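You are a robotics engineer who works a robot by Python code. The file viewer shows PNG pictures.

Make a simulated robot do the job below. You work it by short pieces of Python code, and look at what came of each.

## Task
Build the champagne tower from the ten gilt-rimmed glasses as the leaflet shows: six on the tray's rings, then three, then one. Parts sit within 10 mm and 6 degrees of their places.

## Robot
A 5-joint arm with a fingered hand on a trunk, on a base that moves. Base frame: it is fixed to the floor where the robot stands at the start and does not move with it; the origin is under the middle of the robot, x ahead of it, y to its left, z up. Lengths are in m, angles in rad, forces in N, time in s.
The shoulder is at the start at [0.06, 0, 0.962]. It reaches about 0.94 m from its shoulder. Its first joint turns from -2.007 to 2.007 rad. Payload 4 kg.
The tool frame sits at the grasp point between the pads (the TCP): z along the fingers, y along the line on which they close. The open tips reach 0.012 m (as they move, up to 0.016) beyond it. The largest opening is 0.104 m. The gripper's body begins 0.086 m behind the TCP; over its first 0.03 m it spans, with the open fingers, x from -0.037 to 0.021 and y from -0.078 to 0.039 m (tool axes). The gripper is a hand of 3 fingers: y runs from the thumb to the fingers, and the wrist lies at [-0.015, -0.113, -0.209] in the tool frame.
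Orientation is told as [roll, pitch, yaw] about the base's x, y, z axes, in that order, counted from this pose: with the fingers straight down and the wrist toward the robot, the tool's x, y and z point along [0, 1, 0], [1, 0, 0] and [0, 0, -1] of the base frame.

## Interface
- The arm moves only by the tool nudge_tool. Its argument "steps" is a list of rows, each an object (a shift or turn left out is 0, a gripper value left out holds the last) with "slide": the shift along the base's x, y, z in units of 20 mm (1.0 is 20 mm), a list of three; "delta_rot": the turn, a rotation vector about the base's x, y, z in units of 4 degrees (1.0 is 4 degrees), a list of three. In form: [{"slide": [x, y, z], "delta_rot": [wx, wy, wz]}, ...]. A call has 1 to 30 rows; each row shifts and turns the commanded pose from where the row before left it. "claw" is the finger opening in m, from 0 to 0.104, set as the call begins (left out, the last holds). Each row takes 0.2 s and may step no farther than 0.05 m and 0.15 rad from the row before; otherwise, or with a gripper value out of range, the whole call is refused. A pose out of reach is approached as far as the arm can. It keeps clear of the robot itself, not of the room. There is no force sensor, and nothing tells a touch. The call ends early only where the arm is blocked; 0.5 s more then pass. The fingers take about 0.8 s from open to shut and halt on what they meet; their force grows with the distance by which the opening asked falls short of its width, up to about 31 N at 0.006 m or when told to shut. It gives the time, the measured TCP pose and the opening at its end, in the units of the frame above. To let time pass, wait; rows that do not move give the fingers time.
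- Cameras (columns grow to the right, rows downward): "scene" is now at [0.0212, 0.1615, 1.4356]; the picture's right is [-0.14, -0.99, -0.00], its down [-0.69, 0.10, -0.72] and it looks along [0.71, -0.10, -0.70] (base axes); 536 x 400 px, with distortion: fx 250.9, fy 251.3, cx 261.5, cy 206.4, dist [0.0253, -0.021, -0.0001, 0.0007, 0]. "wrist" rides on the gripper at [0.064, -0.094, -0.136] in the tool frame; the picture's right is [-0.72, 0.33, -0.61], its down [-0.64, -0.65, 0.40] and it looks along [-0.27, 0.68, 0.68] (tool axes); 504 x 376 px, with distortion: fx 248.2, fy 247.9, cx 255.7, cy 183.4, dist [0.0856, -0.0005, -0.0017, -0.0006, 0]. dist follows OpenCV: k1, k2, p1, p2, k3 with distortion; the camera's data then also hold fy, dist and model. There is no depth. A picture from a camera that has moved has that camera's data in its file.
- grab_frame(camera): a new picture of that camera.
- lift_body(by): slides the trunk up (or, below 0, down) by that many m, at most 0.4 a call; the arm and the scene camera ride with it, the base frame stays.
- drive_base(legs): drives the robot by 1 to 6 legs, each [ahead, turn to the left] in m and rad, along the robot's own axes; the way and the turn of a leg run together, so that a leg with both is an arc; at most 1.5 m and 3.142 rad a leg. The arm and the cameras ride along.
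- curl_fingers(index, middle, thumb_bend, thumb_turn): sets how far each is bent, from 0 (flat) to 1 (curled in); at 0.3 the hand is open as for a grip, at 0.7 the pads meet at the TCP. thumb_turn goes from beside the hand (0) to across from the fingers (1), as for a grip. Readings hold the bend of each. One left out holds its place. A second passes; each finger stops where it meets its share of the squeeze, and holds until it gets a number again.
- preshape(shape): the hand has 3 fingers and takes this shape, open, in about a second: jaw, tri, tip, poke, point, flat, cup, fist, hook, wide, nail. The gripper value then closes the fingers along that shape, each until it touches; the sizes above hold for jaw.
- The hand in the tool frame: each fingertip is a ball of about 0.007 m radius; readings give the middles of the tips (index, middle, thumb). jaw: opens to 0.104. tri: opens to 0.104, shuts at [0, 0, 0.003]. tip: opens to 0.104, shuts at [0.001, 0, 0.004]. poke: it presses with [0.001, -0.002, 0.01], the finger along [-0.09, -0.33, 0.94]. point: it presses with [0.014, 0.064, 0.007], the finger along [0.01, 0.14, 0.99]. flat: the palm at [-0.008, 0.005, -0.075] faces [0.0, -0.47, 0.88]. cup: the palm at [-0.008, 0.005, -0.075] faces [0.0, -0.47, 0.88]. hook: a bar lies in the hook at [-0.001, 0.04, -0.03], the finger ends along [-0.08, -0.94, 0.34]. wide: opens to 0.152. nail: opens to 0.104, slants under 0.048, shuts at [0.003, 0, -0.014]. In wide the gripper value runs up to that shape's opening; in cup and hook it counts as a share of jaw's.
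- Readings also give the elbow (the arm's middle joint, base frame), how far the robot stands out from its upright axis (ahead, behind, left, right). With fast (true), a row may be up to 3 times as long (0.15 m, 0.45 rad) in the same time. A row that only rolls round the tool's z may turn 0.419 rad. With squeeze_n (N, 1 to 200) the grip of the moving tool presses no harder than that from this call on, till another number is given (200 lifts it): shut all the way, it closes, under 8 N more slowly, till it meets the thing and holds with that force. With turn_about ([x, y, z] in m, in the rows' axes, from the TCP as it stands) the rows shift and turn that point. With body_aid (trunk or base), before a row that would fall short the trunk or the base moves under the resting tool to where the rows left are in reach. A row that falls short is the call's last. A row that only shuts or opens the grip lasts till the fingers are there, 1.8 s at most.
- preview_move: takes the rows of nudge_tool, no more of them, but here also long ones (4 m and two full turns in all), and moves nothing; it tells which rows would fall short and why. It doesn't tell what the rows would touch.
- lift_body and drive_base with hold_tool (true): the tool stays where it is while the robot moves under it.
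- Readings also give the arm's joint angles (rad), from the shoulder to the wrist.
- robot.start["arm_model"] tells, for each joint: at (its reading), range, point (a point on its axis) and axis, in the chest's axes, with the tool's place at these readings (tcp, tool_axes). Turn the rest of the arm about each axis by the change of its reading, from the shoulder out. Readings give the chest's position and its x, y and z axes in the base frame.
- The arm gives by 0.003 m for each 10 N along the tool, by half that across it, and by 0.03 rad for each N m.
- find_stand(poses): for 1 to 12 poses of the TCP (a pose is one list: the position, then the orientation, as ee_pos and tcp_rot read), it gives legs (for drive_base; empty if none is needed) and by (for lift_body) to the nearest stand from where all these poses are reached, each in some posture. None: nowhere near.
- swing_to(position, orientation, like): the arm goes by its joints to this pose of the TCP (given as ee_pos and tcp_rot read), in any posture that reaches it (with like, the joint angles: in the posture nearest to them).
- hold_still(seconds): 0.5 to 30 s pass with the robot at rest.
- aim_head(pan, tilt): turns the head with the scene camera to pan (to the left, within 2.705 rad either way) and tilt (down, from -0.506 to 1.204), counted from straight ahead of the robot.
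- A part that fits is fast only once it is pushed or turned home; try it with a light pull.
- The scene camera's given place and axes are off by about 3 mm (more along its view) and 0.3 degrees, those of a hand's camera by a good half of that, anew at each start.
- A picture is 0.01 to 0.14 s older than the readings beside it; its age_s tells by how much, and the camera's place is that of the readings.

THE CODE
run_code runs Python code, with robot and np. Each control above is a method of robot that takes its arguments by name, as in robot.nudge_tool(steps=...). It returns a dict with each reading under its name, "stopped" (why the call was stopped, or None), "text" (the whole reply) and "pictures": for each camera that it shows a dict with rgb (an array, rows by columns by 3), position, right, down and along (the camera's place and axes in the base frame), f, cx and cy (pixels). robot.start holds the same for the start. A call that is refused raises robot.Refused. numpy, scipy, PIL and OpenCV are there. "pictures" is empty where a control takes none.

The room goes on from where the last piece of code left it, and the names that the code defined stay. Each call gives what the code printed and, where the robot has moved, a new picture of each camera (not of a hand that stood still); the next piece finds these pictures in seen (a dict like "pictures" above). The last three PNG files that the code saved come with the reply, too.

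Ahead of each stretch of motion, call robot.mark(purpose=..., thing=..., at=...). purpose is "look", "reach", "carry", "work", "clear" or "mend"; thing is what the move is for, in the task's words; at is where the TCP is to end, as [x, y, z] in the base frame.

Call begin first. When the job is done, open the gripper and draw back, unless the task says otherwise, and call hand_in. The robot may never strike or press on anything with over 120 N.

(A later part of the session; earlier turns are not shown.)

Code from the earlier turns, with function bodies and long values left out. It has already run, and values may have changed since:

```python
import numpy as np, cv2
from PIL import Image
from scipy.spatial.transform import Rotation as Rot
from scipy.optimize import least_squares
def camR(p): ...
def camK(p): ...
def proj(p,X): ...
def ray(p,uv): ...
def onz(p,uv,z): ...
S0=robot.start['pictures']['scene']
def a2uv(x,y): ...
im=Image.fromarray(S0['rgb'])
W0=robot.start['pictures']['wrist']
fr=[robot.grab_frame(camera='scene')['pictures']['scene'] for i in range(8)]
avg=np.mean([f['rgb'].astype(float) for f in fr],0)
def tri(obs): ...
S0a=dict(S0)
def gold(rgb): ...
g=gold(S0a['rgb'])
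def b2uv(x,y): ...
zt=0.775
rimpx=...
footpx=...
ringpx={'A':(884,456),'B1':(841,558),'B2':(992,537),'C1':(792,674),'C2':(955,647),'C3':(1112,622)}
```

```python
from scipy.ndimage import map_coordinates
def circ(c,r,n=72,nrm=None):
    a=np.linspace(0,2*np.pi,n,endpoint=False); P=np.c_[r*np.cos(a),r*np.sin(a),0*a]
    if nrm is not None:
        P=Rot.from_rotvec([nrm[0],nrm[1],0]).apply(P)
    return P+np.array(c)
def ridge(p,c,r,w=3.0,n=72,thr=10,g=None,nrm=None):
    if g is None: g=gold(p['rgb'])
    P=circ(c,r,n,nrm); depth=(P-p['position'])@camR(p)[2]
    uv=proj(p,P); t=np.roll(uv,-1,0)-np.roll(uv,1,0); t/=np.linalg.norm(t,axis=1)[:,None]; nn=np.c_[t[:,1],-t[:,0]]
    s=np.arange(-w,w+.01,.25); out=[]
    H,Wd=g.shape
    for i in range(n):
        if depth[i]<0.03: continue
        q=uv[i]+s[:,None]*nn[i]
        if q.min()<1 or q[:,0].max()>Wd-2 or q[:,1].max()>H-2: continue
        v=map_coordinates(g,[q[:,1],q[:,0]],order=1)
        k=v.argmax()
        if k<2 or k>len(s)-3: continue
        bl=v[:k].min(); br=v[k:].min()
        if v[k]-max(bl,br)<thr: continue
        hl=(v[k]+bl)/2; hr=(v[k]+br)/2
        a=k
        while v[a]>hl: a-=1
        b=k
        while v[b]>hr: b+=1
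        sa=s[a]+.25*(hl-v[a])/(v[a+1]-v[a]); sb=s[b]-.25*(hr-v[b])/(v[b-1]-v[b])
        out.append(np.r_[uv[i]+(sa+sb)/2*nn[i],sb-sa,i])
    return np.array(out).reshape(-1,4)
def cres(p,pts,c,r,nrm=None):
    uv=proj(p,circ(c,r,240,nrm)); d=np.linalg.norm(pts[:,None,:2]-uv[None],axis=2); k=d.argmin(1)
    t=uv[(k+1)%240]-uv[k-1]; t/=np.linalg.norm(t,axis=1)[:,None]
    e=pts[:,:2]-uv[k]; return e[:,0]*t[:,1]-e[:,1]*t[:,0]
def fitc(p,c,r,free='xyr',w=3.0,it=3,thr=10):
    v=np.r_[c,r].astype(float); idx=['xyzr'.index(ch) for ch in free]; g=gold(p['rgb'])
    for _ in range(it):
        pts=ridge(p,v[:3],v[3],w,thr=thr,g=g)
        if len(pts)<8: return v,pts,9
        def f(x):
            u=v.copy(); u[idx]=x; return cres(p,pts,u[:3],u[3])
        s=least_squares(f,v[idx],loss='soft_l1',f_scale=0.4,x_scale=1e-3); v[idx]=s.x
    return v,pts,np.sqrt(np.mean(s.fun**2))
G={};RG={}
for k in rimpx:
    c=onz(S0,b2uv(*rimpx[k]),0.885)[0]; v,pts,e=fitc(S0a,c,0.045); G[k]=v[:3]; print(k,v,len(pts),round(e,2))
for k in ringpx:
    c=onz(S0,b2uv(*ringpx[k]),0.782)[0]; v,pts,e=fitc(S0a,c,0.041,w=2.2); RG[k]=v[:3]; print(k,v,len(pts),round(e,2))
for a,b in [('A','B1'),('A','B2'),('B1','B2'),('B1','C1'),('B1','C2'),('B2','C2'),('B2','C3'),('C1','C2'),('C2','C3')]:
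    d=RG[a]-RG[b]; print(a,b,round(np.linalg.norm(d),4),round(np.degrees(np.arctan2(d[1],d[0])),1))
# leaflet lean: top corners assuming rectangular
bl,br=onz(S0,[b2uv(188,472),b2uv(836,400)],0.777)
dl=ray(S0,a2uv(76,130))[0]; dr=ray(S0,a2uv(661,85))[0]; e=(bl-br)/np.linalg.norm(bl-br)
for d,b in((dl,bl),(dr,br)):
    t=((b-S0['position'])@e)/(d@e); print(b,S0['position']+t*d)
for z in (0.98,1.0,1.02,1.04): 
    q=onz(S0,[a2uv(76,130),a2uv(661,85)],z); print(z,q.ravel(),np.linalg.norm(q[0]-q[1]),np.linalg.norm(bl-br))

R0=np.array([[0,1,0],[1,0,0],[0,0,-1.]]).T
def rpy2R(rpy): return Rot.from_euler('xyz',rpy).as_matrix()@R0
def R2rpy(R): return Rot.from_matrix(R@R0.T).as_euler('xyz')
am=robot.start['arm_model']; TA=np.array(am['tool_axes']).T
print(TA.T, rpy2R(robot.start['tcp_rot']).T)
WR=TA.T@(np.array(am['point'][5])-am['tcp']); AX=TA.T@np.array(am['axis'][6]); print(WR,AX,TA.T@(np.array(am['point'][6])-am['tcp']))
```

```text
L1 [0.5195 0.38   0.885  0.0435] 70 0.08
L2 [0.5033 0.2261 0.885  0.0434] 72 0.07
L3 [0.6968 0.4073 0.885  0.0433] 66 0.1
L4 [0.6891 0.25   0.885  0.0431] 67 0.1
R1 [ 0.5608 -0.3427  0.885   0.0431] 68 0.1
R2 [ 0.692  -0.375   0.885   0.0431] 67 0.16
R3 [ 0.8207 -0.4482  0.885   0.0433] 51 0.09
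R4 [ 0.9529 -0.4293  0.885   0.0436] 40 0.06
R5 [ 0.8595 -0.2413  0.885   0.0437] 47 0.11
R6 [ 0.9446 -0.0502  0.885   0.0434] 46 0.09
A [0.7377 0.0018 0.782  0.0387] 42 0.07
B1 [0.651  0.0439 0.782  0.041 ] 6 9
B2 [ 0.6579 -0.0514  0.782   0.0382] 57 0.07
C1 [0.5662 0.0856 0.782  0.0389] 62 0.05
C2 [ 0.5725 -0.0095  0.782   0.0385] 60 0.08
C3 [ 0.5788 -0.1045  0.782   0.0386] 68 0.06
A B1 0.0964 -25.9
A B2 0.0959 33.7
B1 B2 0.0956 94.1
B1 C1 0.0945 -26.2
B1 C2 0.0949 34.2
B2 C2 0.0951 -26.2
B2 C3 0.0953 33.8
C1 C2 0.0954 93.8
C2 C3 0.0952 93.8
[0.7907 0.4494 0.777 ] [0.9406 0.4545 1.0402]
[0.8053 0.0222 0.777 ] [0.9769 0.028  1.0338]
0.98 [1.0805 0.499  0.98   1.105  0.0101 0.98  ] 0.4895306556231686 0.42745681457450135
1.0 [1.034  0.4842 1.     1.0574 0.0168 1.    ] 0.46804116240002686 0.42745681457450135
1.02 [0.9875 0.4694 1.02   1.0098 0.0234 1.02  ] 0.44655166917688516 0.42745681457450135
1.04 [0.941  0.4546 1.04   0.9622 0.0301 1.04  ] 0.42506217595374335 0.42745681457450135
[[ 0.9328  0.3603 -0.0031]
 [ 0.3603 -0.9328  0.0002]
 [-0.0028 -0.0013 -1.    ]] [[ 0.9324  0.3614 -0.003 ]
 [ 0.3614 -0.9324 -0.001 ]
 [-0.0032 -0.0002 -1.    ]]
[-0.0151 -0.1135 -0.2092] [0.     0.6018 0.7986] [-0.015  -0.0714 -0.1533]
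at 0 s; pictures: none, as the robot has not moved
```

```python
v,pts,e=fitc(S0a,[0.6516,0.0436,0.782],0.0385,w=2.2); RG['B1']=v[:3]; print(v,len(pts),e)
from scipy.optimize import brentq
from scipy.interpolate import CubicSpline, PchipInterpolator
ST=dict(last=robot.start)
def shoulder(r=None):
    r=r or ST['last']; c=np.array(r['chest position']); ax=np.array(r['chest axes']); return c+0.06*ax[0]
SH=shoulder()
def Rz(a): return Rot.from_rotvec([0,0,a]).as_matrix()
def poseR(pos,th=0.,pit=0.,sh=None):
    sh=SH if sh is None else sh
    B=R0@Rot.from_rotvec([pit,0,0]).as_matrix()@Rot.from_rotvec([0,th,0]).as_matrix()
    a=B@AX; w=B@WR; h=np.arctan2(a[1],a[0]); lat=-np.sin(h)*w[0]+np.cos(h)*w[1]
    d=np.array(pos)[:2]-sh[:2]; phi=np.arctan2(d[1],d[0])+np.arcsin(lat/np.linalg.norm(d))
    return Rz(phi-h)@B
def ik(pos,R,sh=None):
    sh=SH if sh is None else sh
    w=np.array(pos)+R@WR-sh; r=np.hypot(w[0],w[1]); D=np.hypot(r,w[2]); L1,L2=0.3420,0.3566
    c=(D*D-L1*L1-L2*L2)/(2*L1*L2)
    if abs(c)>1: return None,D
    el=np.arccos(c); a=np.arctan2(r,w[2])-np.arctan2(L2*np.sin(el),L1+L2*np.cos(el))
    return np.array([-np.arctan2(w[1],w[0]),a,el]),D
print(ik(robot.start['ee_pos'],rpy2R(robot.start['tcp_rot'])), R2rpy(poseR(robot.start['ee_pos'])))
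CMD=dict(p=np.array(robot.start['ee_pos']),R=rpy2R(robot.start['tcp_rot']),th=0.)
def rows_for(P,TH,p0=None,Rp=None):
    p=CMD['p'].copy() if p0 is None else p0; R=CMD['R'].copy() if Rp is None else Rp; rows=[]
    for q,t in zip(P,TH):
        Rn=poseR(q,t); rows.append({'slide':[float(x) for x in (q-p)/0.02],'delta_rot':[float(x) for x in Rot.from_matrix(Rn@R.T).as_rotvec()/np.radians(4)]})
        p=q; R=Rn
    return rows,p,R
def smooth(wps,rad=0.04):
    # polyline with rounded corners, densely sampled
    W=[np.array(w,float) for w in wps]; out=[W[0]]
    rads=rad if hasattr(rad,'__len__') else [rad]*(len(W)-2)
    for i in range(1,len(W)-1):
        a,b,c=W[i-1],W[i],W[i+1]; la=np.linalg.norm(b-a); lc=np.linalg.norm(c-b)
        ra=min(rads[i-1],la*(0.95 if i==1 else .5)); rc=min(rads[i-1],lc*(0.95 if i==len(W)-2 else .5))
        s=b+(a-b)/la*ra; e=b+(c-b)/lc*rc
        for t in np.linspace(0,1,20): out.append((1-t)**2*s+2*t*(1-t)*b+t*t*e)
    out.append(W[-1]); out=np.array(out)
    s=np.r_[0,np.cumsum(np.linalg.norm(np.diff(out,axis=0),axis=1))]
    ss=np.linspace(0,s[-1],600); return np.c_[[np.interp(ss,s,out[:,i]) for i in range(3)]].T,ss
def plan(wps,vmax=0.18,acc=0.25,dec=None,rad=0.04,th=None):
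    dec=dec or acc
    C,s=smooth([CMD['p']]+list(wps),rad); L=s[-1]
    sm=(s[1:]+s[:-1])/2; v=np.minimum(vmax,np.minimum(np.sqrt(2*acc*sm),np.sqrt(2*dec*(L-sm))))
    t=np.r_[0,np.cumsum(np.diff(s)/v)]; n=max(1,int(np.ceil(t[-1]/0.2)))
    si=np.interp(np.arange(1,n+1)/n*t[-1],t,s); P=np.c_[[np.interp(si,s,C[:,i]) for i in range(3)]].T
    th=CMD['th'] if th is None else th
    u=np.clip((si/L-0.15)/0.7,0,1); TH=CMD['th']+(th-CMD['th'])*(3*u*u-2*u**3)
    return P,TH
LOG=[]
def run(P,TH,**kw):
    assert len(P)<=30,len(P)
    rows,p,R=rows_for(P,TH)
    r=robot.nudge_tool(steps=rows,**kw); CMD.update(p=p,R=R,th=float(TH[-1])); ST['last']=r; LOG.append(r)
    Rm=rpy2R(r['tcp_rot'])
    print('t',r['time_s'],'rows',len(P),'stopped',r['stopped'],'pos',r['ee_pos'],'err mm',((np.array(r['ee_pos'])-p)*1000).round(1),'rot err deg',np.degrees(Rot.from_matrix(Rm@R.T).as_rotvec()).round(2),'w',r['gripper_width'])
    if r['stopped']: print(r['text']); raise RuntimeError('stopped')
    return r
def go(wps,vmax=0.18,acc=0.25,dec=None,rad=0.04,th=None,**kw):
    P,TH=plan(wps,vmax,acc,dec,rad,th); return run(P,TH,**kw)
def prev(wps,**k):
    P,TH=plan(wps,**k); rows,_,_=rows_for(P,TH); r=robot.preview_move(steps=rows); print(len(P),r['text'][:600]); return r
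g1=G['R1']
r=prev([[g1[0]-0.02,g1[1]-0.02,0.99],[g1[0],g1[1],0.94]])
for k in G:
    for z in (0.88,1.02):
        q=np.r_[G[k][:2],z]; print(k,z,ik(q,poseR(q)))
```

```text
[0.6522 0.0436 0.782  0.0383] 51 0.0483633749726736
(array([1.208 , 0.4726, 1.206 ]), np.float64(0.5754540883464999)) [ 0.      0.     -1.2078]
14 every row is in reach
fingertips at the last pose, as now bent (base frame): [[0.611, -0.372, 0.937], [0.602, -0.386, 0.936], [0.513, -0.308, 0.938]]
L1 0.88 (array([-0.666 ,  0.5155,  1.5544]), np.float64(0.49811930900613977))
L1 1.02 (array([-0.666 ,  0.3855,  1.326 ]), np.float64(0.5506803530222902))
L2 0.88 (array([-0.4412,  0.2659,  1.9109]), np.float64(0.4034399093232258))
L2 1.02 (array([-0.4412,  0.0996,  1.6786]), np.float64(0.46678663823499994))
L3 0.88 (array([-0.5492,  1.0078,  0.7198]), np.float64(0.6538645231134851))
L3 1.02 (array([-0.5492,  1.0691,  0.2104]), np.float64(0.6947408292208148))
L4 0.88 (array([-0.3558,  0.7344,  1.2004]), np.float64(0.5765505916875715))
L4 1.02 (array([-0.3558,  0.646 ,  0.9423]), np.float64(0.6225243689810777))
R1 0.88 (array([0.6263, 0.5439, 1.5104]), np.float64(0.508780316542244))
R1 1.02 (array([0.6263, 0.4186, 1.2803]), np.float64(0.5603422308739776))
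R2 0.88 (array([0.5571, 0.9245, 0.87  ]), np.float64(0.6335719571003171))
R2 1.02 (array([0.5571, 0.9023, 0.5139]), np.float64(0.6756770160542136))
R3 0.88 (None, np.float64(0.7792506844582954))
R3 1.02 (None, np.float64(0.8138535706309348))
R4 0.88 (None, np.float64(0.8857218318570296))
R4 1.02 (None, np.float64(0.9163128115595527))
R5 0.88 (None, np.float64(0.7319774596102722))
R5 1.02 (None, np.float64(0.768711263464708))
R6 0.88 (None, np.float64(0.7819458858570011))
R6 1.02 (None, np.float64(0.8164345494947468))
at 0 s; pictures: scene, wrist
```

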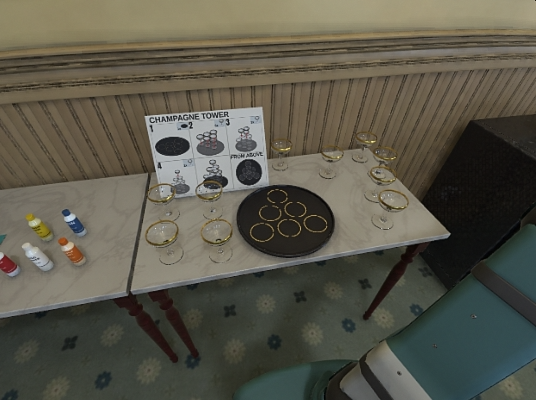

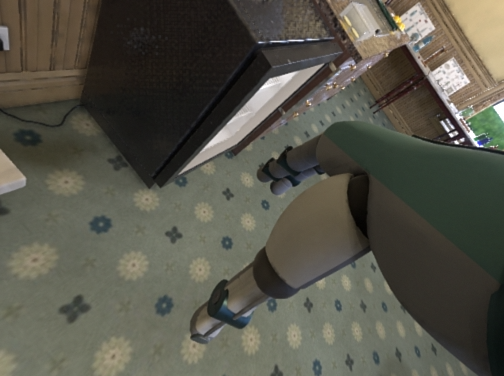

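```python
robot.mark(purpose='reach',thing='gilt-rimmed glass (first of the six)',at=[float(g1[0]),float(g1[1]),0.878])
r=go([[g1[0]-0.02,g1[1]-0.02,0.99],[g1[0],g1[1],0.935]],rad=0.06)
print(r['text']); print(r['pictures'].keys())
def snap():
    return robot.grab_frame(camera='scene')['pictures']['scene'],robot.grab_frame(camera='wrist')['pictures']['wrist']
def show(p,name,sc=3,crop=None,circles=(),pts=()):
    im=Image.fromarray(p['rgb']); x0,y0=0,0
    if crop: im=im.crop(crop); x0,y0=crop[:2]
    a=np.array(im.resize((im.width*sc,im.height*sc),Image.BICUBIC))
    for c,rr,*rest in circles:
        P=circ(c,rr,48,rest[0] if rest else None); ok=(P-p['position'])@camR(p)[2]>0.03
        for u in proj(p,P[ok]) if ok.any() else []:
            if abs(u).max()<2000: cv2.circle(a,(int(round((u[0]-x0+.5)*sc-.5)),int(round((u[1]-y0+.5)*sc-.5))),1,(255,0,0),-1)
    for X in pts:
        u=proj(p,X)[0]; cv2.drawMarker(a,(int(round((u[0]-x0+.5)*sc-.5)),int(round((u[1]-y0+.5)*sc-.5))),(0,255,255),cv2.MARKER_CROSS,12,1)
    Image.fromarray(a).save(name)
def tips(r=None):
    r=r or ST['last']; return np.array(r['ee_pos'])+np.array(r['fingertips'])@rpy2R(r['tcp_rot']).T
S1,W1=snap()
show(W1,'a.png',3,circles=[(G[k],0.0433) for k in G]+[(RG[k],0.0385) for k in RG],pts=tips())
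```

```text
t 3.2 rows 14 stopped None pos [0.5608, -0.3421, 0.935] err mm [-0.   0.6  0. ] rot err deg [-0.16 -0.03  0.19] w 0.1038
time_s: 3.2
ee_pos: [0.5608, -0.3421, 0.935]
tcp_rot: [-0.002, -0.002, -0.623]
gripper_width: 0.1038
shape: jaw
bend: [0.3, 0.3, 0.3, 0.97]
fingertips: [[0.0064, 0.0584, 0.0031], [-0.0102, 0.0586, 0.004], [-0.0002, -0.0588, 0.0021]]
joint angles: [0.625, 0.368, 0.0, 1.656, 0.0, 0.469, -0.002]
elbow: [0.1846, -0.0914, 1.2621]
joints allow a turn about the tool's z of: [0.0, 0.0]
trunk travel left (down, up): [-0.475, 0.515]
robot x, y, heading: [0.0014, 0.0002, -0.0]
stands out: [0.623, 0.286, 0.326, 0.403]
chest position: [0.0009, 0.0005, 0.9623]
chest axes: [[1.0, 0.0, -0.0002], [0.0, 1.0, 0.0], [0.0002, 0.0, 1.0]]
head pan, tilt: [-0.138, 0.771]
dict_keys([])
at 3 s; pictures: scene, wrist, a.png
```

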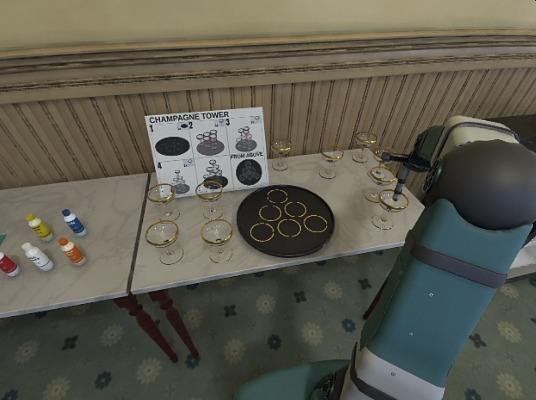

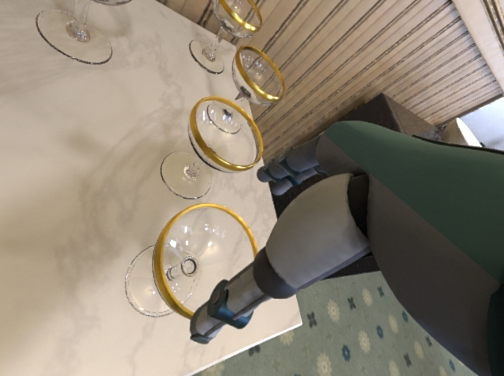

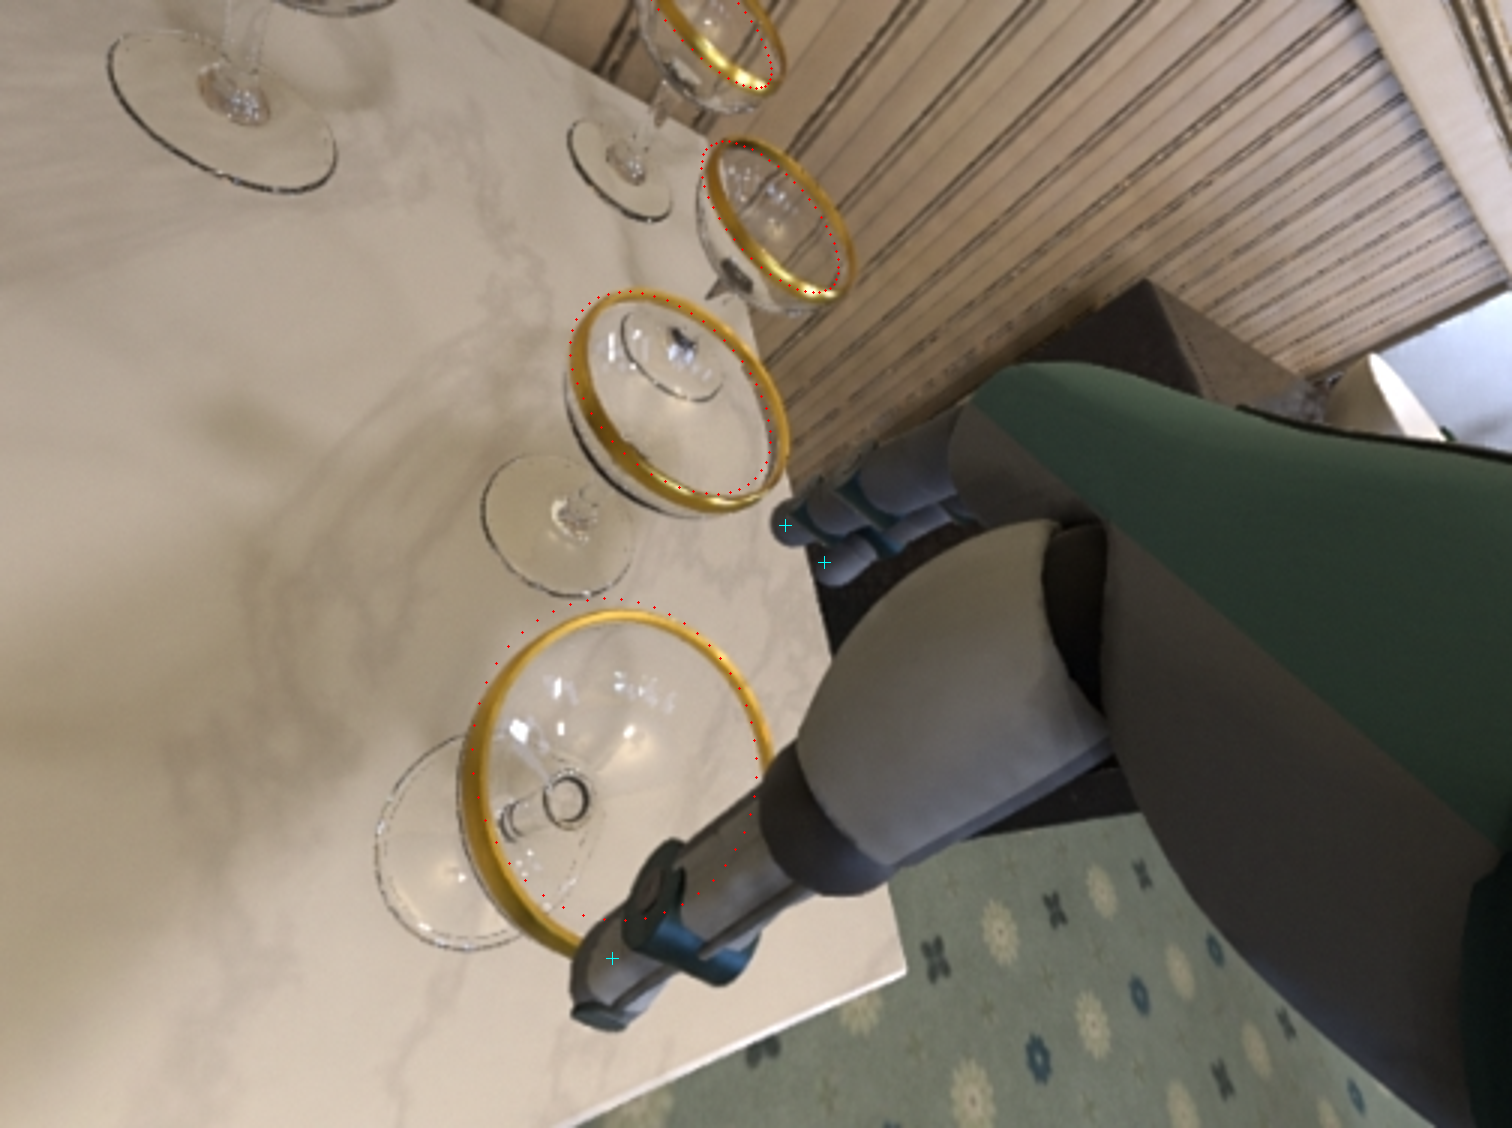

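```python
def c2uv(x,y,sc=3): return [(x+.5)/sc-.5,(y+.5)/sc-.5]
print(tri([(S0,[330+968/8-.5,200+266/8-.5]),(W1,c2uv(907,970))]))
print(tri([(W0,[318/12-.5,130+578/12-.5]),(W1,c2uv(907,970))]))
OBS=[]  # (cam, pic, name, pts)
for k in G:
    v,pts,e=fitc(S0a,G[k],0.0433); OBS.append(('s',S0a,k,pts))
for k in RG:
    v,pts,e=fitc(S0a,RG[k],0.0385,w=2.2); OBS.append(('s',S0a,'ring'+k,pts))
cs=[]
for k in ['R1','R2','R3','R4']:
    c=S0['position']+(G[k]-S0['position'])*(1.4356-0.895)/(1.4356-0.885)
    v,pts,e=fitc(W1,c,0.0425,free='xyz',w=9,it=4,thr=25); print(k,v,len(pts),e); cs.append((v[:3],v[3])); OBS.append(('w',W1,k,pts))
show(W1,'a.png',3,circles=cs)
```

```text
(array([ 0.4739, -0.5385,  0.7843]), [array([ 0.3, -0.2]), array([-0.7,  0.1])])
(array([ 0.4739, -0.5437,  0.7815]), [array([-0.2,  0.7]), array([ 0.3, -0.6])])
R1 [ 0.5524 -0.3396  0.895   0.0425] 49 0.3464575753974517
R2 [ 0.6798 -0.3708  0.8968  0.0425] 72 0.4046381068116047
R3 [ 0.8012 -0.4401  0.8997  0.0425] 62 0.43501875821598424
R4 [ 0.9261 -0.4204  0.9007  0.0425] 21 0.5499694651131289
at 3 s; pictures: a.png
```

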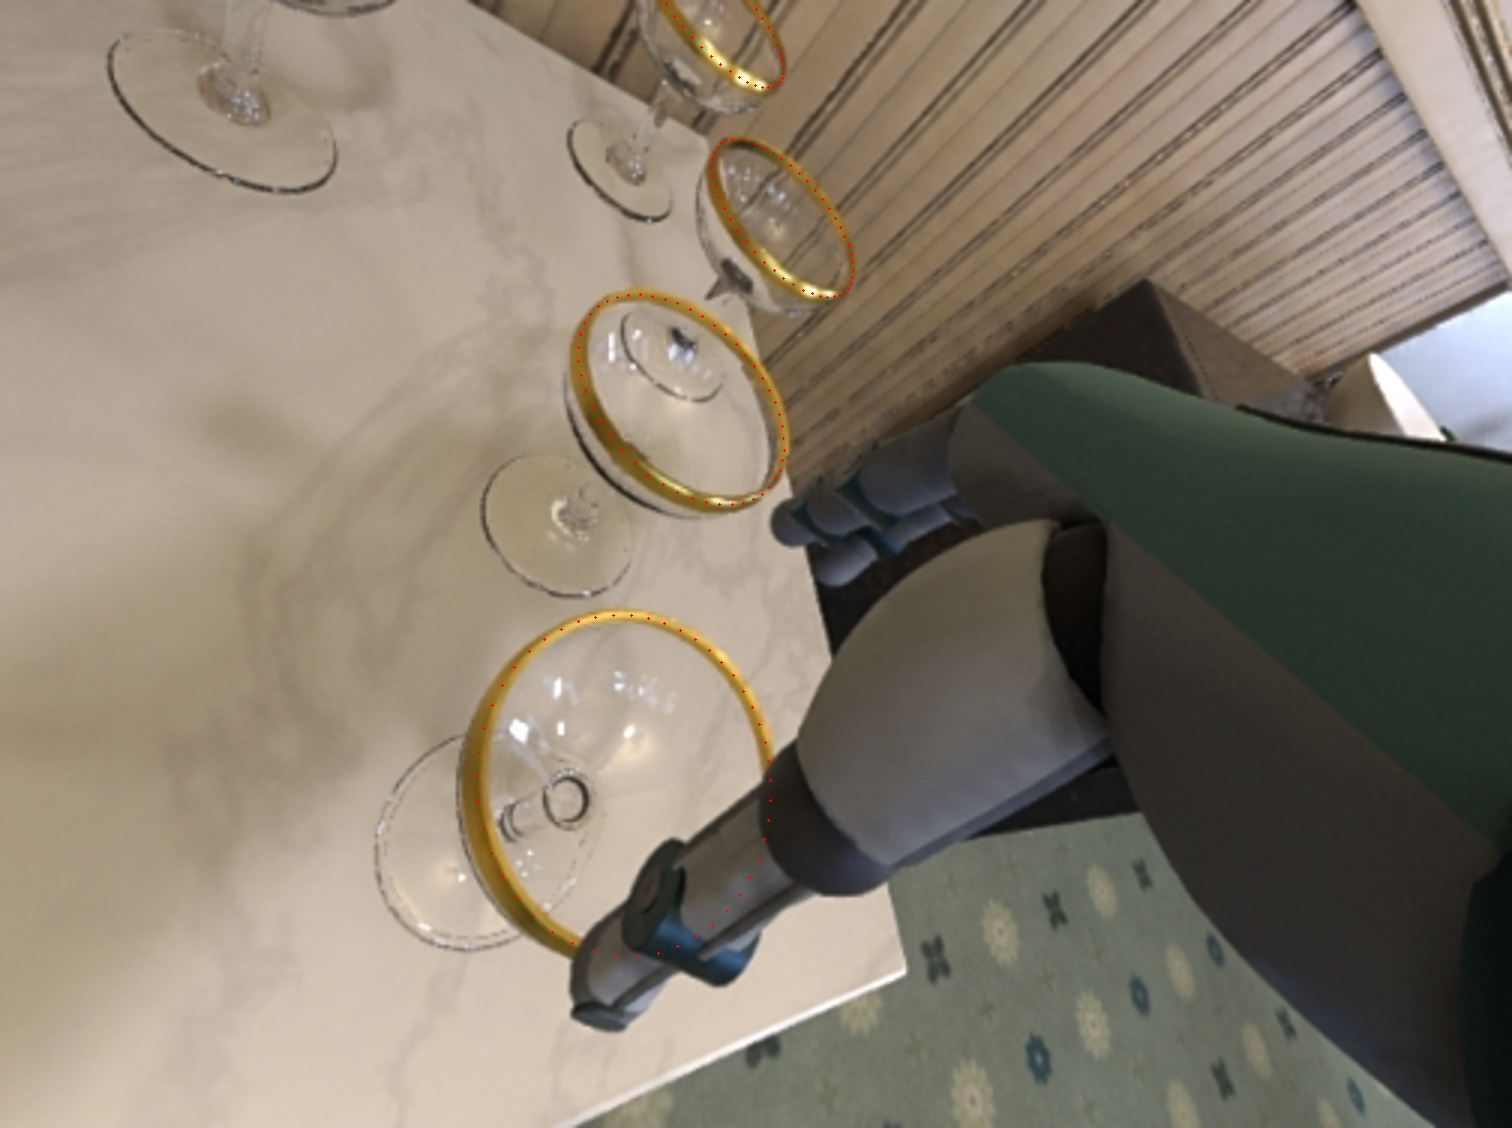

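```python
def corr(p,d):
    q=dict(p); R=camR(p); q['position']=np.array(p['position'])+d[:3]@R
    R2=Rot.from_rotvec(d[3:6]).as_matrix()@R; q['right'],q['down'],q['along']=R2; return q
def undist(p,uv):
    return cv2.undistortPoints(np.array(uv,float)[:,:2].reshape(-1,1,2).copy(),camK(p),np.array(p['dist'],float)).reshape(-1,2)
def conic_res(p,n,c,r,nrm=None):
    # Sampson distance (px) of normalised points to the image of a circle
    R=camR(p); E=np.eye(3) if nrm is None else Rot.from_rotvec([nrm[0],nrm[1],0]).as_matrix()
    Hm=np.c_[R@E[:,0],R@E[:,1],R@(np.array(c)-p['position'])]; Hi=np.linalg.inv(Hm)
    Cn=Hi.T@np.diag([1,1,-r*r])@Hi; x=np.c_[n,np.ones(len(n))]; Cx=x@Cn
    return (Cx*x).sum(1)/(2*np.hypot(Cx[:,0],Cx[:,1]))*p['f']
def dark(p): return 255-p['rgb'].astype(float).mean(2)
def fitfoot(p,c,r,free='xy',w=4,thr=12,it=4):
    v=np.r_[c,r].astype(float); idx=['xyzr'.index(ch) for ch in free]; g=dark(p)
    for _ in range(it):
        pts=ridge(p,v[:3],v[3],w,thr=thr,g=g)
        if len(pts)<8: return v,pts,9
        n=undist(p,pts)
        def f(x):
            u=v.copy(); u[idx]=x; return conic_res(p,n,u[:3],u[3])
        s=least_squares(f,v[idx],loss='cauchy',f_scale=0.5,x_scale=1e-3); v[idx]=s.x
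    ok=abs(s.fun)<1.0
    return v,pts[ok],np.sqrt(np.mean(s.fun[ok]**2))
FOBS=[]; cs=[]
for k,px in {'R1':(483,841),'R2':(558,525),'R3':(672,348),'R4':(621,168),'R5':(226,110)}.items():
    c=onz(W1,c2uv(*px),0.786)[0]; v,pts,e=fitfoot(W1,c,0.036,free='xyr',w=4); print(k,v,len(pts),e); cs.append((v[:3],v[3]))
    if k!='R3': FOBS.append(('w',W1,k,pts))
show(W1,'a.png',3,circles=cs)
cs=[]
for k in footpx:
    c=onz(S0,b2uv(*footpx[k]),0.786)[0]; v,pts,e=fitfoot(S0a,c,0.036,free='xy',w=2,thr=8); print(k,v,len(pts),e); cs.append((v[:3],v[3])); FOBS.append(('s',S0a,k,pts))
show(S0a,'b.png',6,crop=(130,120,430,280),circles=cs)
```

```text
R1 [ 0.553  -0.3404  0.786   0.0359] 42 0.3236552106333669
R2 [ 0.6836 -0.3736  0.786   0.036 ] 41 0.19137125388670115
R3 [ 0.8139 -0.4498  0.786   0.0352] 51 0.3203241524342572
R4 [ 0.9441 -0.4292  0.786   0.0354] 47 0.19730067802195192
R5 [ 0.8491 -0.242   0.786   0.0354] 44 0.22130837349709132
L1 [0.5127 0.3773 0.786  0.036 ] 50 0.3272724744605974
L2 [0.4971 0.2256 0.786  0.036 ] 37 0.2549639267242936
L3 [0.6897 0.405  0.786  0.036 ] 36 0.4386869578614958
L4 [0.6792 0.2487 0.786  0.036 ] 29 0.40817901058459183
R1 [ 0.5531 -0.3355  0.786   0.036 ] 44 0.27108082496180863
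R2 [ 0.6833 -0.3681  0.786   0.036 ] 37 0.2323828902379911
R4 [ 0.941  -0.4219  0.786   0.036 ] 46 0.2656189356278924
R5 [ 0.8487 -0.2367  0.786   0.036 ] 38 0.19881481347507413
R6 [ 0.9333 -0.0463  0.786   0.036 ] 45 0.3536654682927726
at 3 s; pictures: a.png, b.png
```

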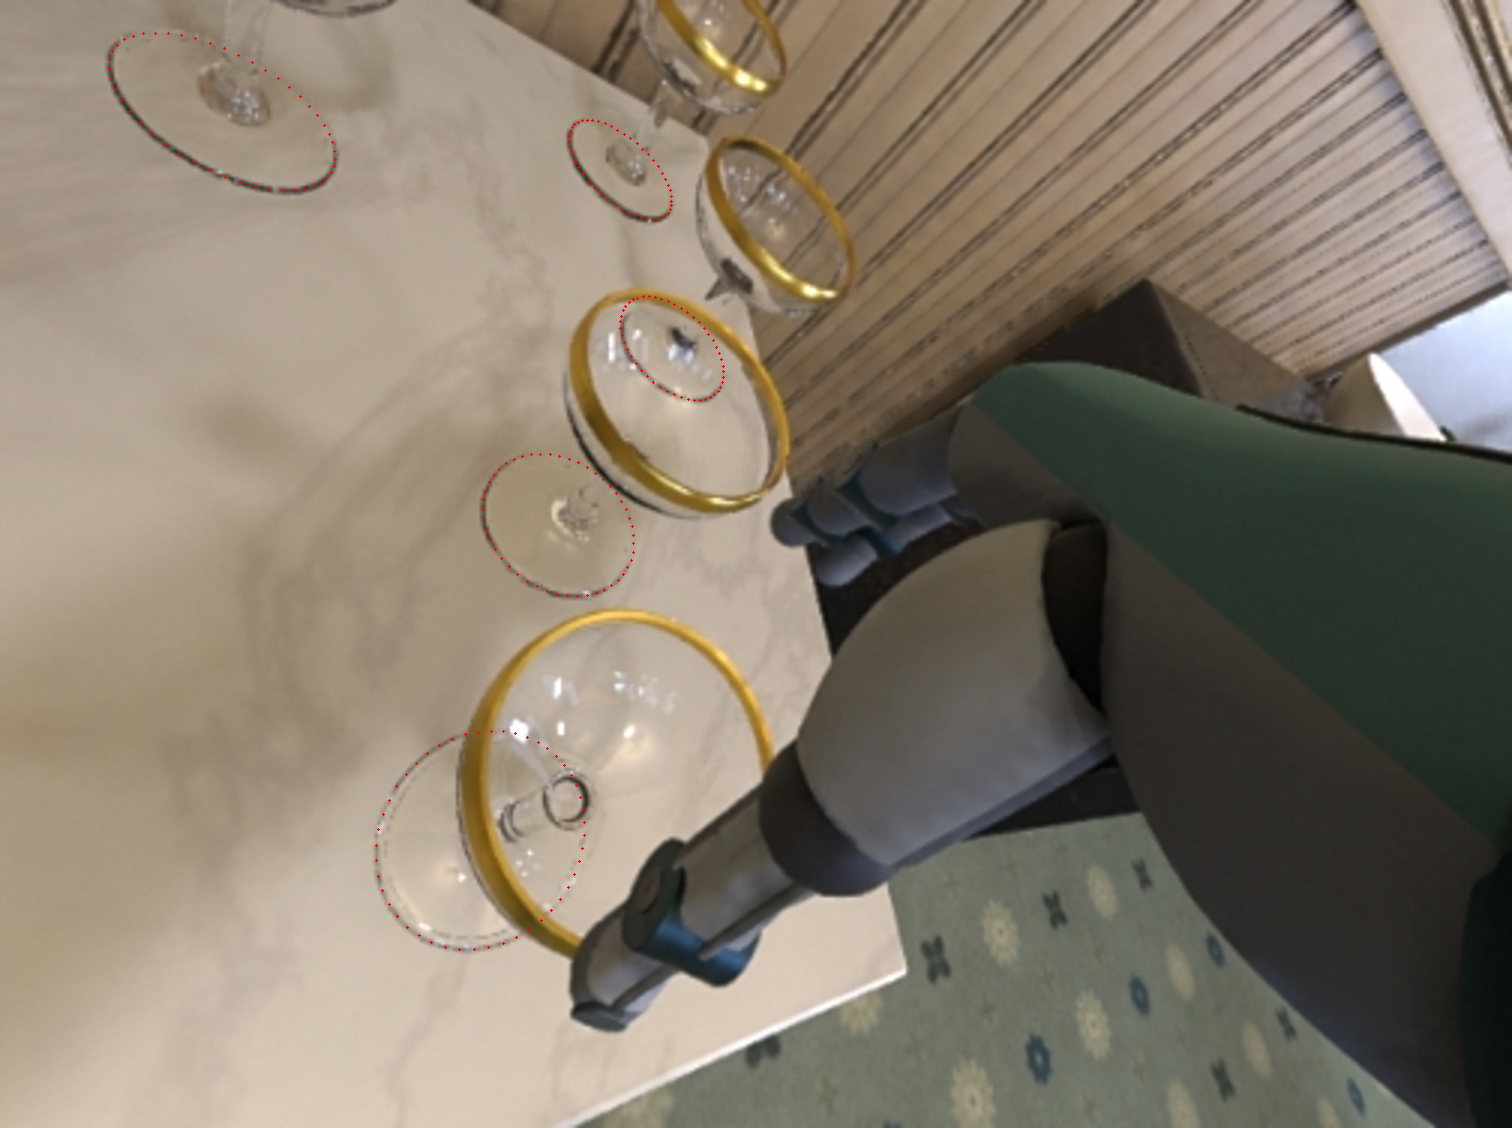

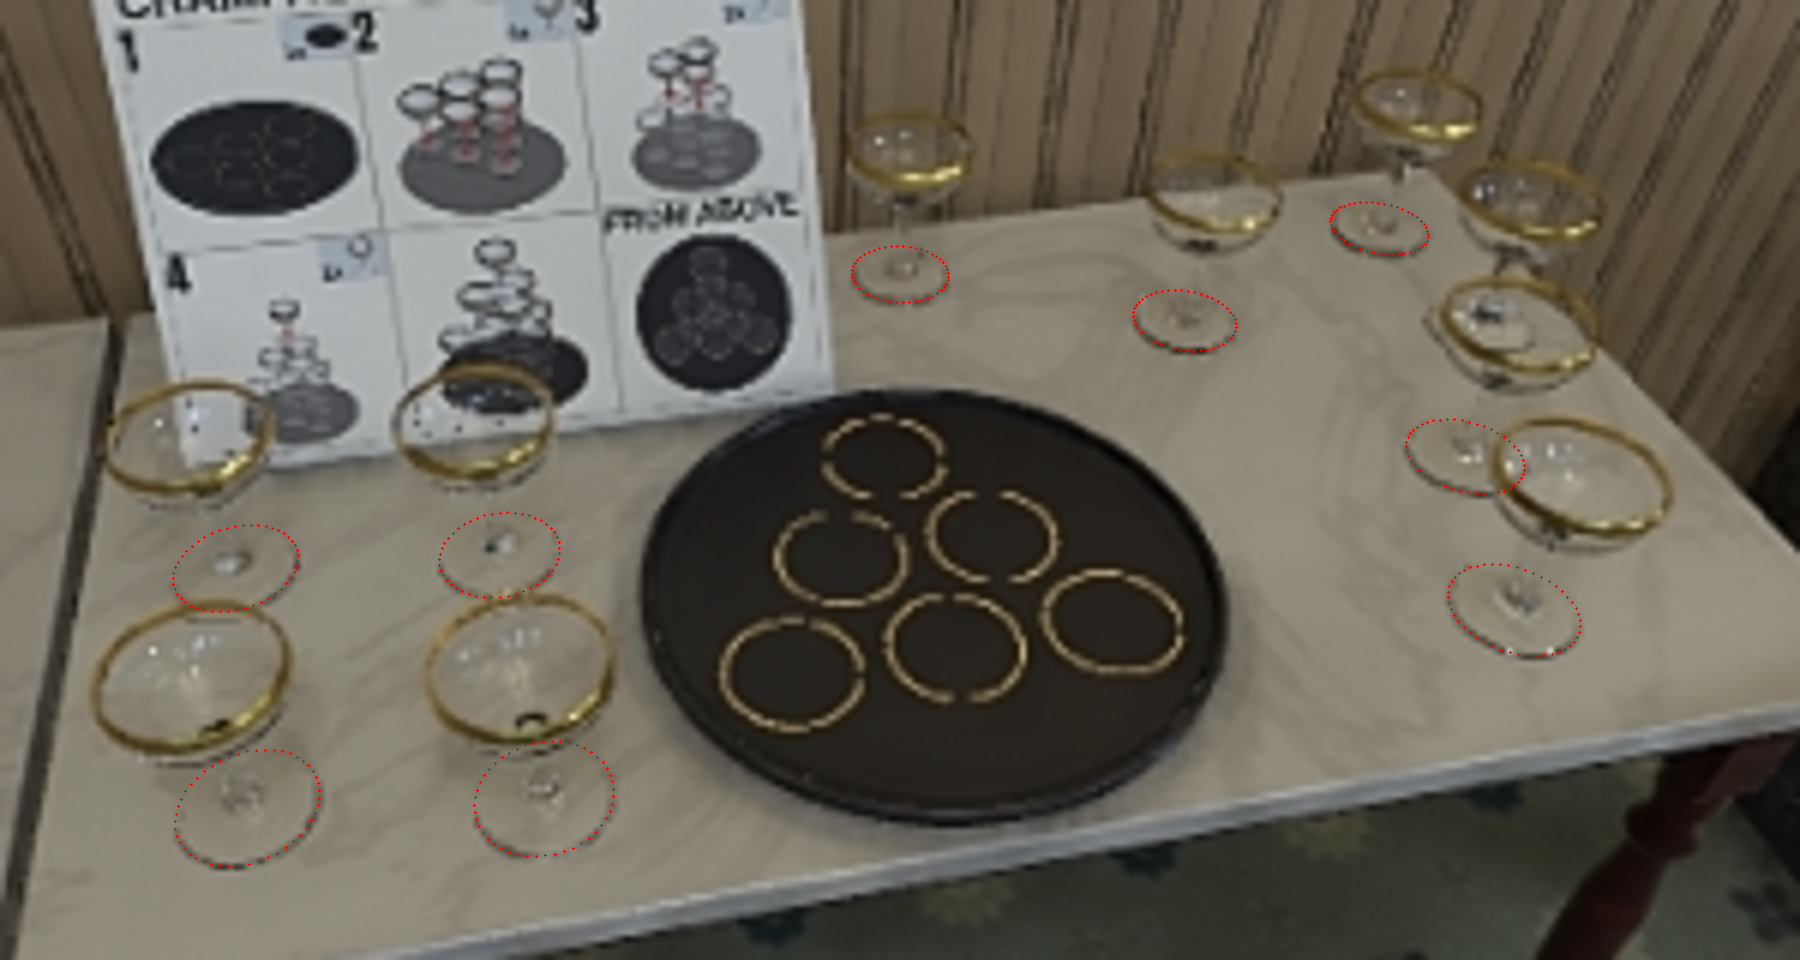

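```python
PAR={}; PRI={}
def addp(k,v,sig=None,mean=None):
    PAR[k]=np.atleast_1d(np.array(v,float))
    if sig is not None: PRI[k]=(np.array(PAR[k] if mean is None else mean,float).copy(),np.array(sig,float))
addp('cs',np.zeros(6),[.003,.003,.005,.005,.005,.005]); addp('cw',np.zeros(6),[.0015,.0015,.0025,.003,.003,.003])
for k in G: addp(k,(S0['position']+(G[k]-S0['position'])*(1.4356-0.895)/(1.4356-0.885))[:2])
addp('zrim',0.895); addp('rrim',0.0425); addp('zfoot',0.786); addp('rfoot',0.036)
addp('tray',[0.62,-0.005,0.066,0.094]); addp('zring',0.788,0.003); addp('rring',0.038); addp('corner',[0.474,-0.54,0.783])
LAT={'A':(2,0),'B1':(.5,.5),'B2':(.5,-.5),'C1':(-1,1),'C2':(-1,0),'C3':(-1,-1),'D0':(1,0),'D1':(-.5,.5),'D2':(-.5,-.5),'E':(0,0)}
def ringxy(k,P=None,pitch=None):
    P=P or PAR; x,y,a,pt=P['tray']; pt=pitch or pt; u,v=LAT[k]; u=u*pt/np.sqrt(3); v=v*pt
    return np.array([x+u*np.cos(a)-v*np.sin(a),y+u*np.sin(a)+v*np.cos(a)])
PICS={}; BO=[]; PO=[]
def addpic(name,cam,p):
    PICS[name]=(cam,p); addp('n_'+name,np.zeros(6),[.0003]*3+[.0015]*3 if cam=='w' else [.0003]*3+[.0005]*3)
def cam(name,P=None):
    P=P or PAR; c,p=PICS[name]; return corr(p,P['c'+c]+P['n_'+name])
def model(what,P):
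    t,k=what
    if t=='rim': return np.r_[P[k],P['zrim']],P['rrim'][0]
    if t=='foot': return np.r_[P[k],P['zfoot']],P['rfoot'][0]
    if t=='ring': return np.r_[ringxy(k,P),P['zring']],P['rring'][0]
    if t=='free': return P[k],P['rrim'][0]
    if t=='t1': return np.r_[P[k],P['zrim1']],P['rrim'][0]
def addobs(name,what,pts,sig):
    if len(pts)>=8: BO.append((name,what,undist(PICS[name][1],pts),sig))
addpic('S0','s',S0a); addpic('W0','w',W0); addpic('W1','w',W1)
for c,p,k,pts in OBS:
    nm='S0' if c=='s' else 'W1'
    addobs(nm,('ring',k[4:]) if k.startswith('ring') else ('rim',k),pts,0.6 if c=='s' else 1.5)
for c,p,k,pts in FOBS: addobs('S0' if c=='s' else 'W1',('foot',k),pts,1.2 if c=='s' else 1.5)
PO+= [('S0','corner',[330+968/8-.5,200+266/8-.5],0.7),('W0','corner',[318/12-.5,130+578/12-.5],0.8),('W1','corner',c2uv(907,970),0.7)]
EXTRA=[]
def solve(keys=None,verbose=True):
    keys=keys or list(PAR); ofs=np.cumsum([0]+[len(PAR[k]) for k in keys])
    def unpack(x):
        P=dict(PAR)
        for k,a,b in zip(keys,ofs[:-1],ofs[1:]): P[k]=x[a:b]
        return P
    def f(x):
        P=unpack(x); C={n:cam(n,P) for n in PICS}; out=[]
        for nm,what,n,sig in BO:
            c,r=model(what,P); e=conic_res(C[nm],n,c,r); e=e/np.sqrt(np.sqrt(1+(e/(sig*0.7))**2)); out.append(e/sig)
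        for nm,k,uv,sig in PO: out.append((proj(C[nm],P[k])[0]-uv)/sig)
        for k,(m,s) in PRI.items(): out.append((P[k]-m)/s)
        for fn in EXTRA: out.append(np.atleast_1d(fn(P)))
        return np.concatenate(out)
    s=least_squares(f,np.concatenate([PAR[k] for k in keys]),x_scale=1e-3,method='lm')
    PAR.update(unpack(s.x)); sd=np.sqrt(np.diag(np.linalg.pinv(s.jac.T@s.jac)))
    if verbose:
        for k,a,b in zip(keys,ofs[:-1],ofs[1:]):
            if not k.startswith('n_'): print(k,PAR[k],(sd[a:b]*1000).round(1))
    return s
s=solve()
for nm,what,n,sig in BO:
    c,r=model(what,PAR); e=conic_res(cam(nm),n,c,r); print(nm,what,len(n),e.mean().round(2),e.std().round(2),end=' | ')
print(PAR['n_W1'])
show(cam('W1'),'a.png',3,circles=[model((t,k),PAR) for k in G for t in('rim','foot')],pts=tips())
```

```text
cs [ 0.0013 -0.0008 -0.0014  0.0001 -0.0029 -0.0011] [2.3 2.  3.7 1.6 2.2 2.2]
cw [-0.0001  0.0001  0.0004  0.0014  0.001   0.0023] [1.4 1.4 2.3 2.2 2.2 2.1]
L1 [0.5126 0.3738] [2.5 3.5]
L2 [0.4964 0.222 ] [2.2 2.6]
L3 [0.6878 0.4003] [3.3 3.7]
L4 [0.6798 0.2451] [2.9 2.9]
R1 [ 0.5522 -0.3402] [1.9 2.1]
R2 [ 0.6818 -0.3725] [2.4 2.4]
R3 [ 0.809  -0.4452] [3.2 2.9]
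R4 [ 0.9396 -0.4271] [4. 3.]
R5 [ 0.8469 -0.2416] [3.4 2.2]
R6 [ 0.9317 -0.0516] [4.1 2.4]
zrim [0.8935] [2.5]
rrim [0.0428] [0.3]
zfoot [0.7867] [3.1]
rfoot [0.0355] [0.3]
tray [ 0.6221 -0.0084  0.0645  0.0947] [3.6 2.2 3.6 0.6]
zring [0.788] [3.]
rring [0.0382] [0.3]
corner [ 0.4732 -0.5433  0.7817] [1.9 2.7 3. ]
S0 ('rim', 'L1') 70 0.03 0.08 | S0 ('rim', 'L2') 72 -0.0 0.07 | S0 ('rim', 'L3') 66 -0.01 0.1 | S0 ('rim', 'L4') 67 -0.05 0.11 | S0 ('rim', 'R1') 68 -0.04 0.11 | S0 ('rim', 'R2') 66 -0.01 0.17 | S0 ('rim', 'R3') 52 0.01 0.09 | S0 ('rim', 'R4') 41 0.06 0.06 | S0 ('rim', 'R5') 47 0.07 0.14 | S0 ('rim', 'R6') 46 0.01 0.1 | S0 ('ring', 'A') 43 0.02 0.07 | S0 ('ring', 'B1') 50 -0.05 0.07 | S0 ('ring', 'B2') 57 -0.06 0.08 | S0 ('ring', 'C1') 63 0.08 0.05 | S0 ('ring', 'C2') 60 -0.0 0.08 | S0 ('ring', 'C3') 70 0.01 0.07 | W1 ('rim', 'R1') 49 -0.15 0.37 | W1 ('rim', 'R2') 72 0.2 0.35 | W1 ('rim', 'R3') 62 0.35 0.38 | W1 ('rim', 'R4') 21 0.37 0.48 | W1 ('foot', 'R1') 42 0.29 0.33 | W1 ('foot', 'R2') 41 0.0 0.18 | W1 ('foot', 'R4') 47 -0.25 0.23 | W1 ('foot', 'R5') 44 -0.03 0.31 | S0 ('foot', 'L1') 50 0.19 0.32 | S0 ('foot', 'L2') 37 0.1 0.26 | S0 ('foot', 'L3') 36 -0.3 0.48 | S0 ('foot', 'L4') 29 0.2 0.41 | S0 ('foot', 'R1') 44 0.08 0.25 | S0 ('foot', 'R2') 37 -0.01 0.21 | S0 ('foot', 'R4') 46 -0.12 0.17 | S0 ('foot', 'R5') 38 -0.09 0.14 | S0 ('foot', 'R6') 45 -0.21 0.24 | [-0.     -0.      0.      0.0001  0.0003  0.0004]
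at 3 s; pictures: a.png
```

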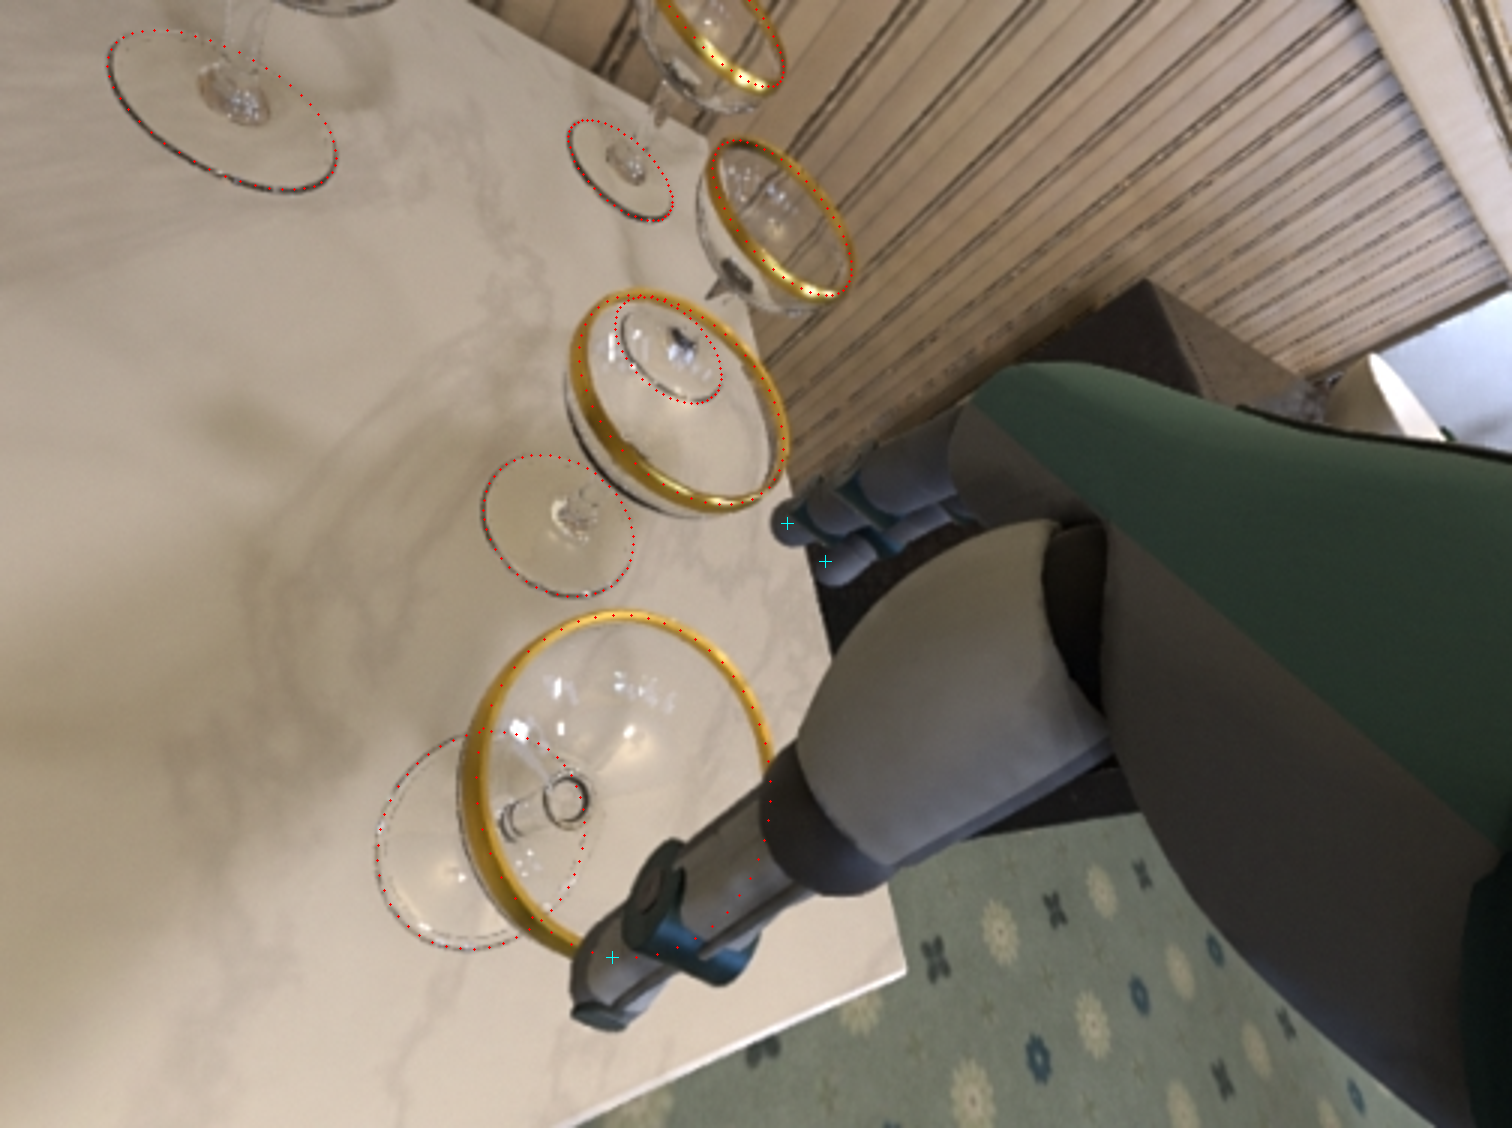

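```python
c=cam('W1')
def ell(k,b=0.04,a=0.0435,top=0.897):
    return [(np.r_[PAR[k],top-d],a*np.sqrt(1-(d/b)**2)) for d in (0,0.007,0.014,0.021,0.028,0.034)]
show(c,'a.png',10,crop=(175,0,300,130),circles=ell('R3')+ell('R4'))
show(c,'b.png',10,crop=(175,80,285,185),circles=ell('R2'))
show(cam('S0')|{'rgb':S1['rgb']},'c.png',10,crop=(365,110,465,225),pts=tips())
```

```text
at 3 s; pictures: a.png, b.png, c.png
```

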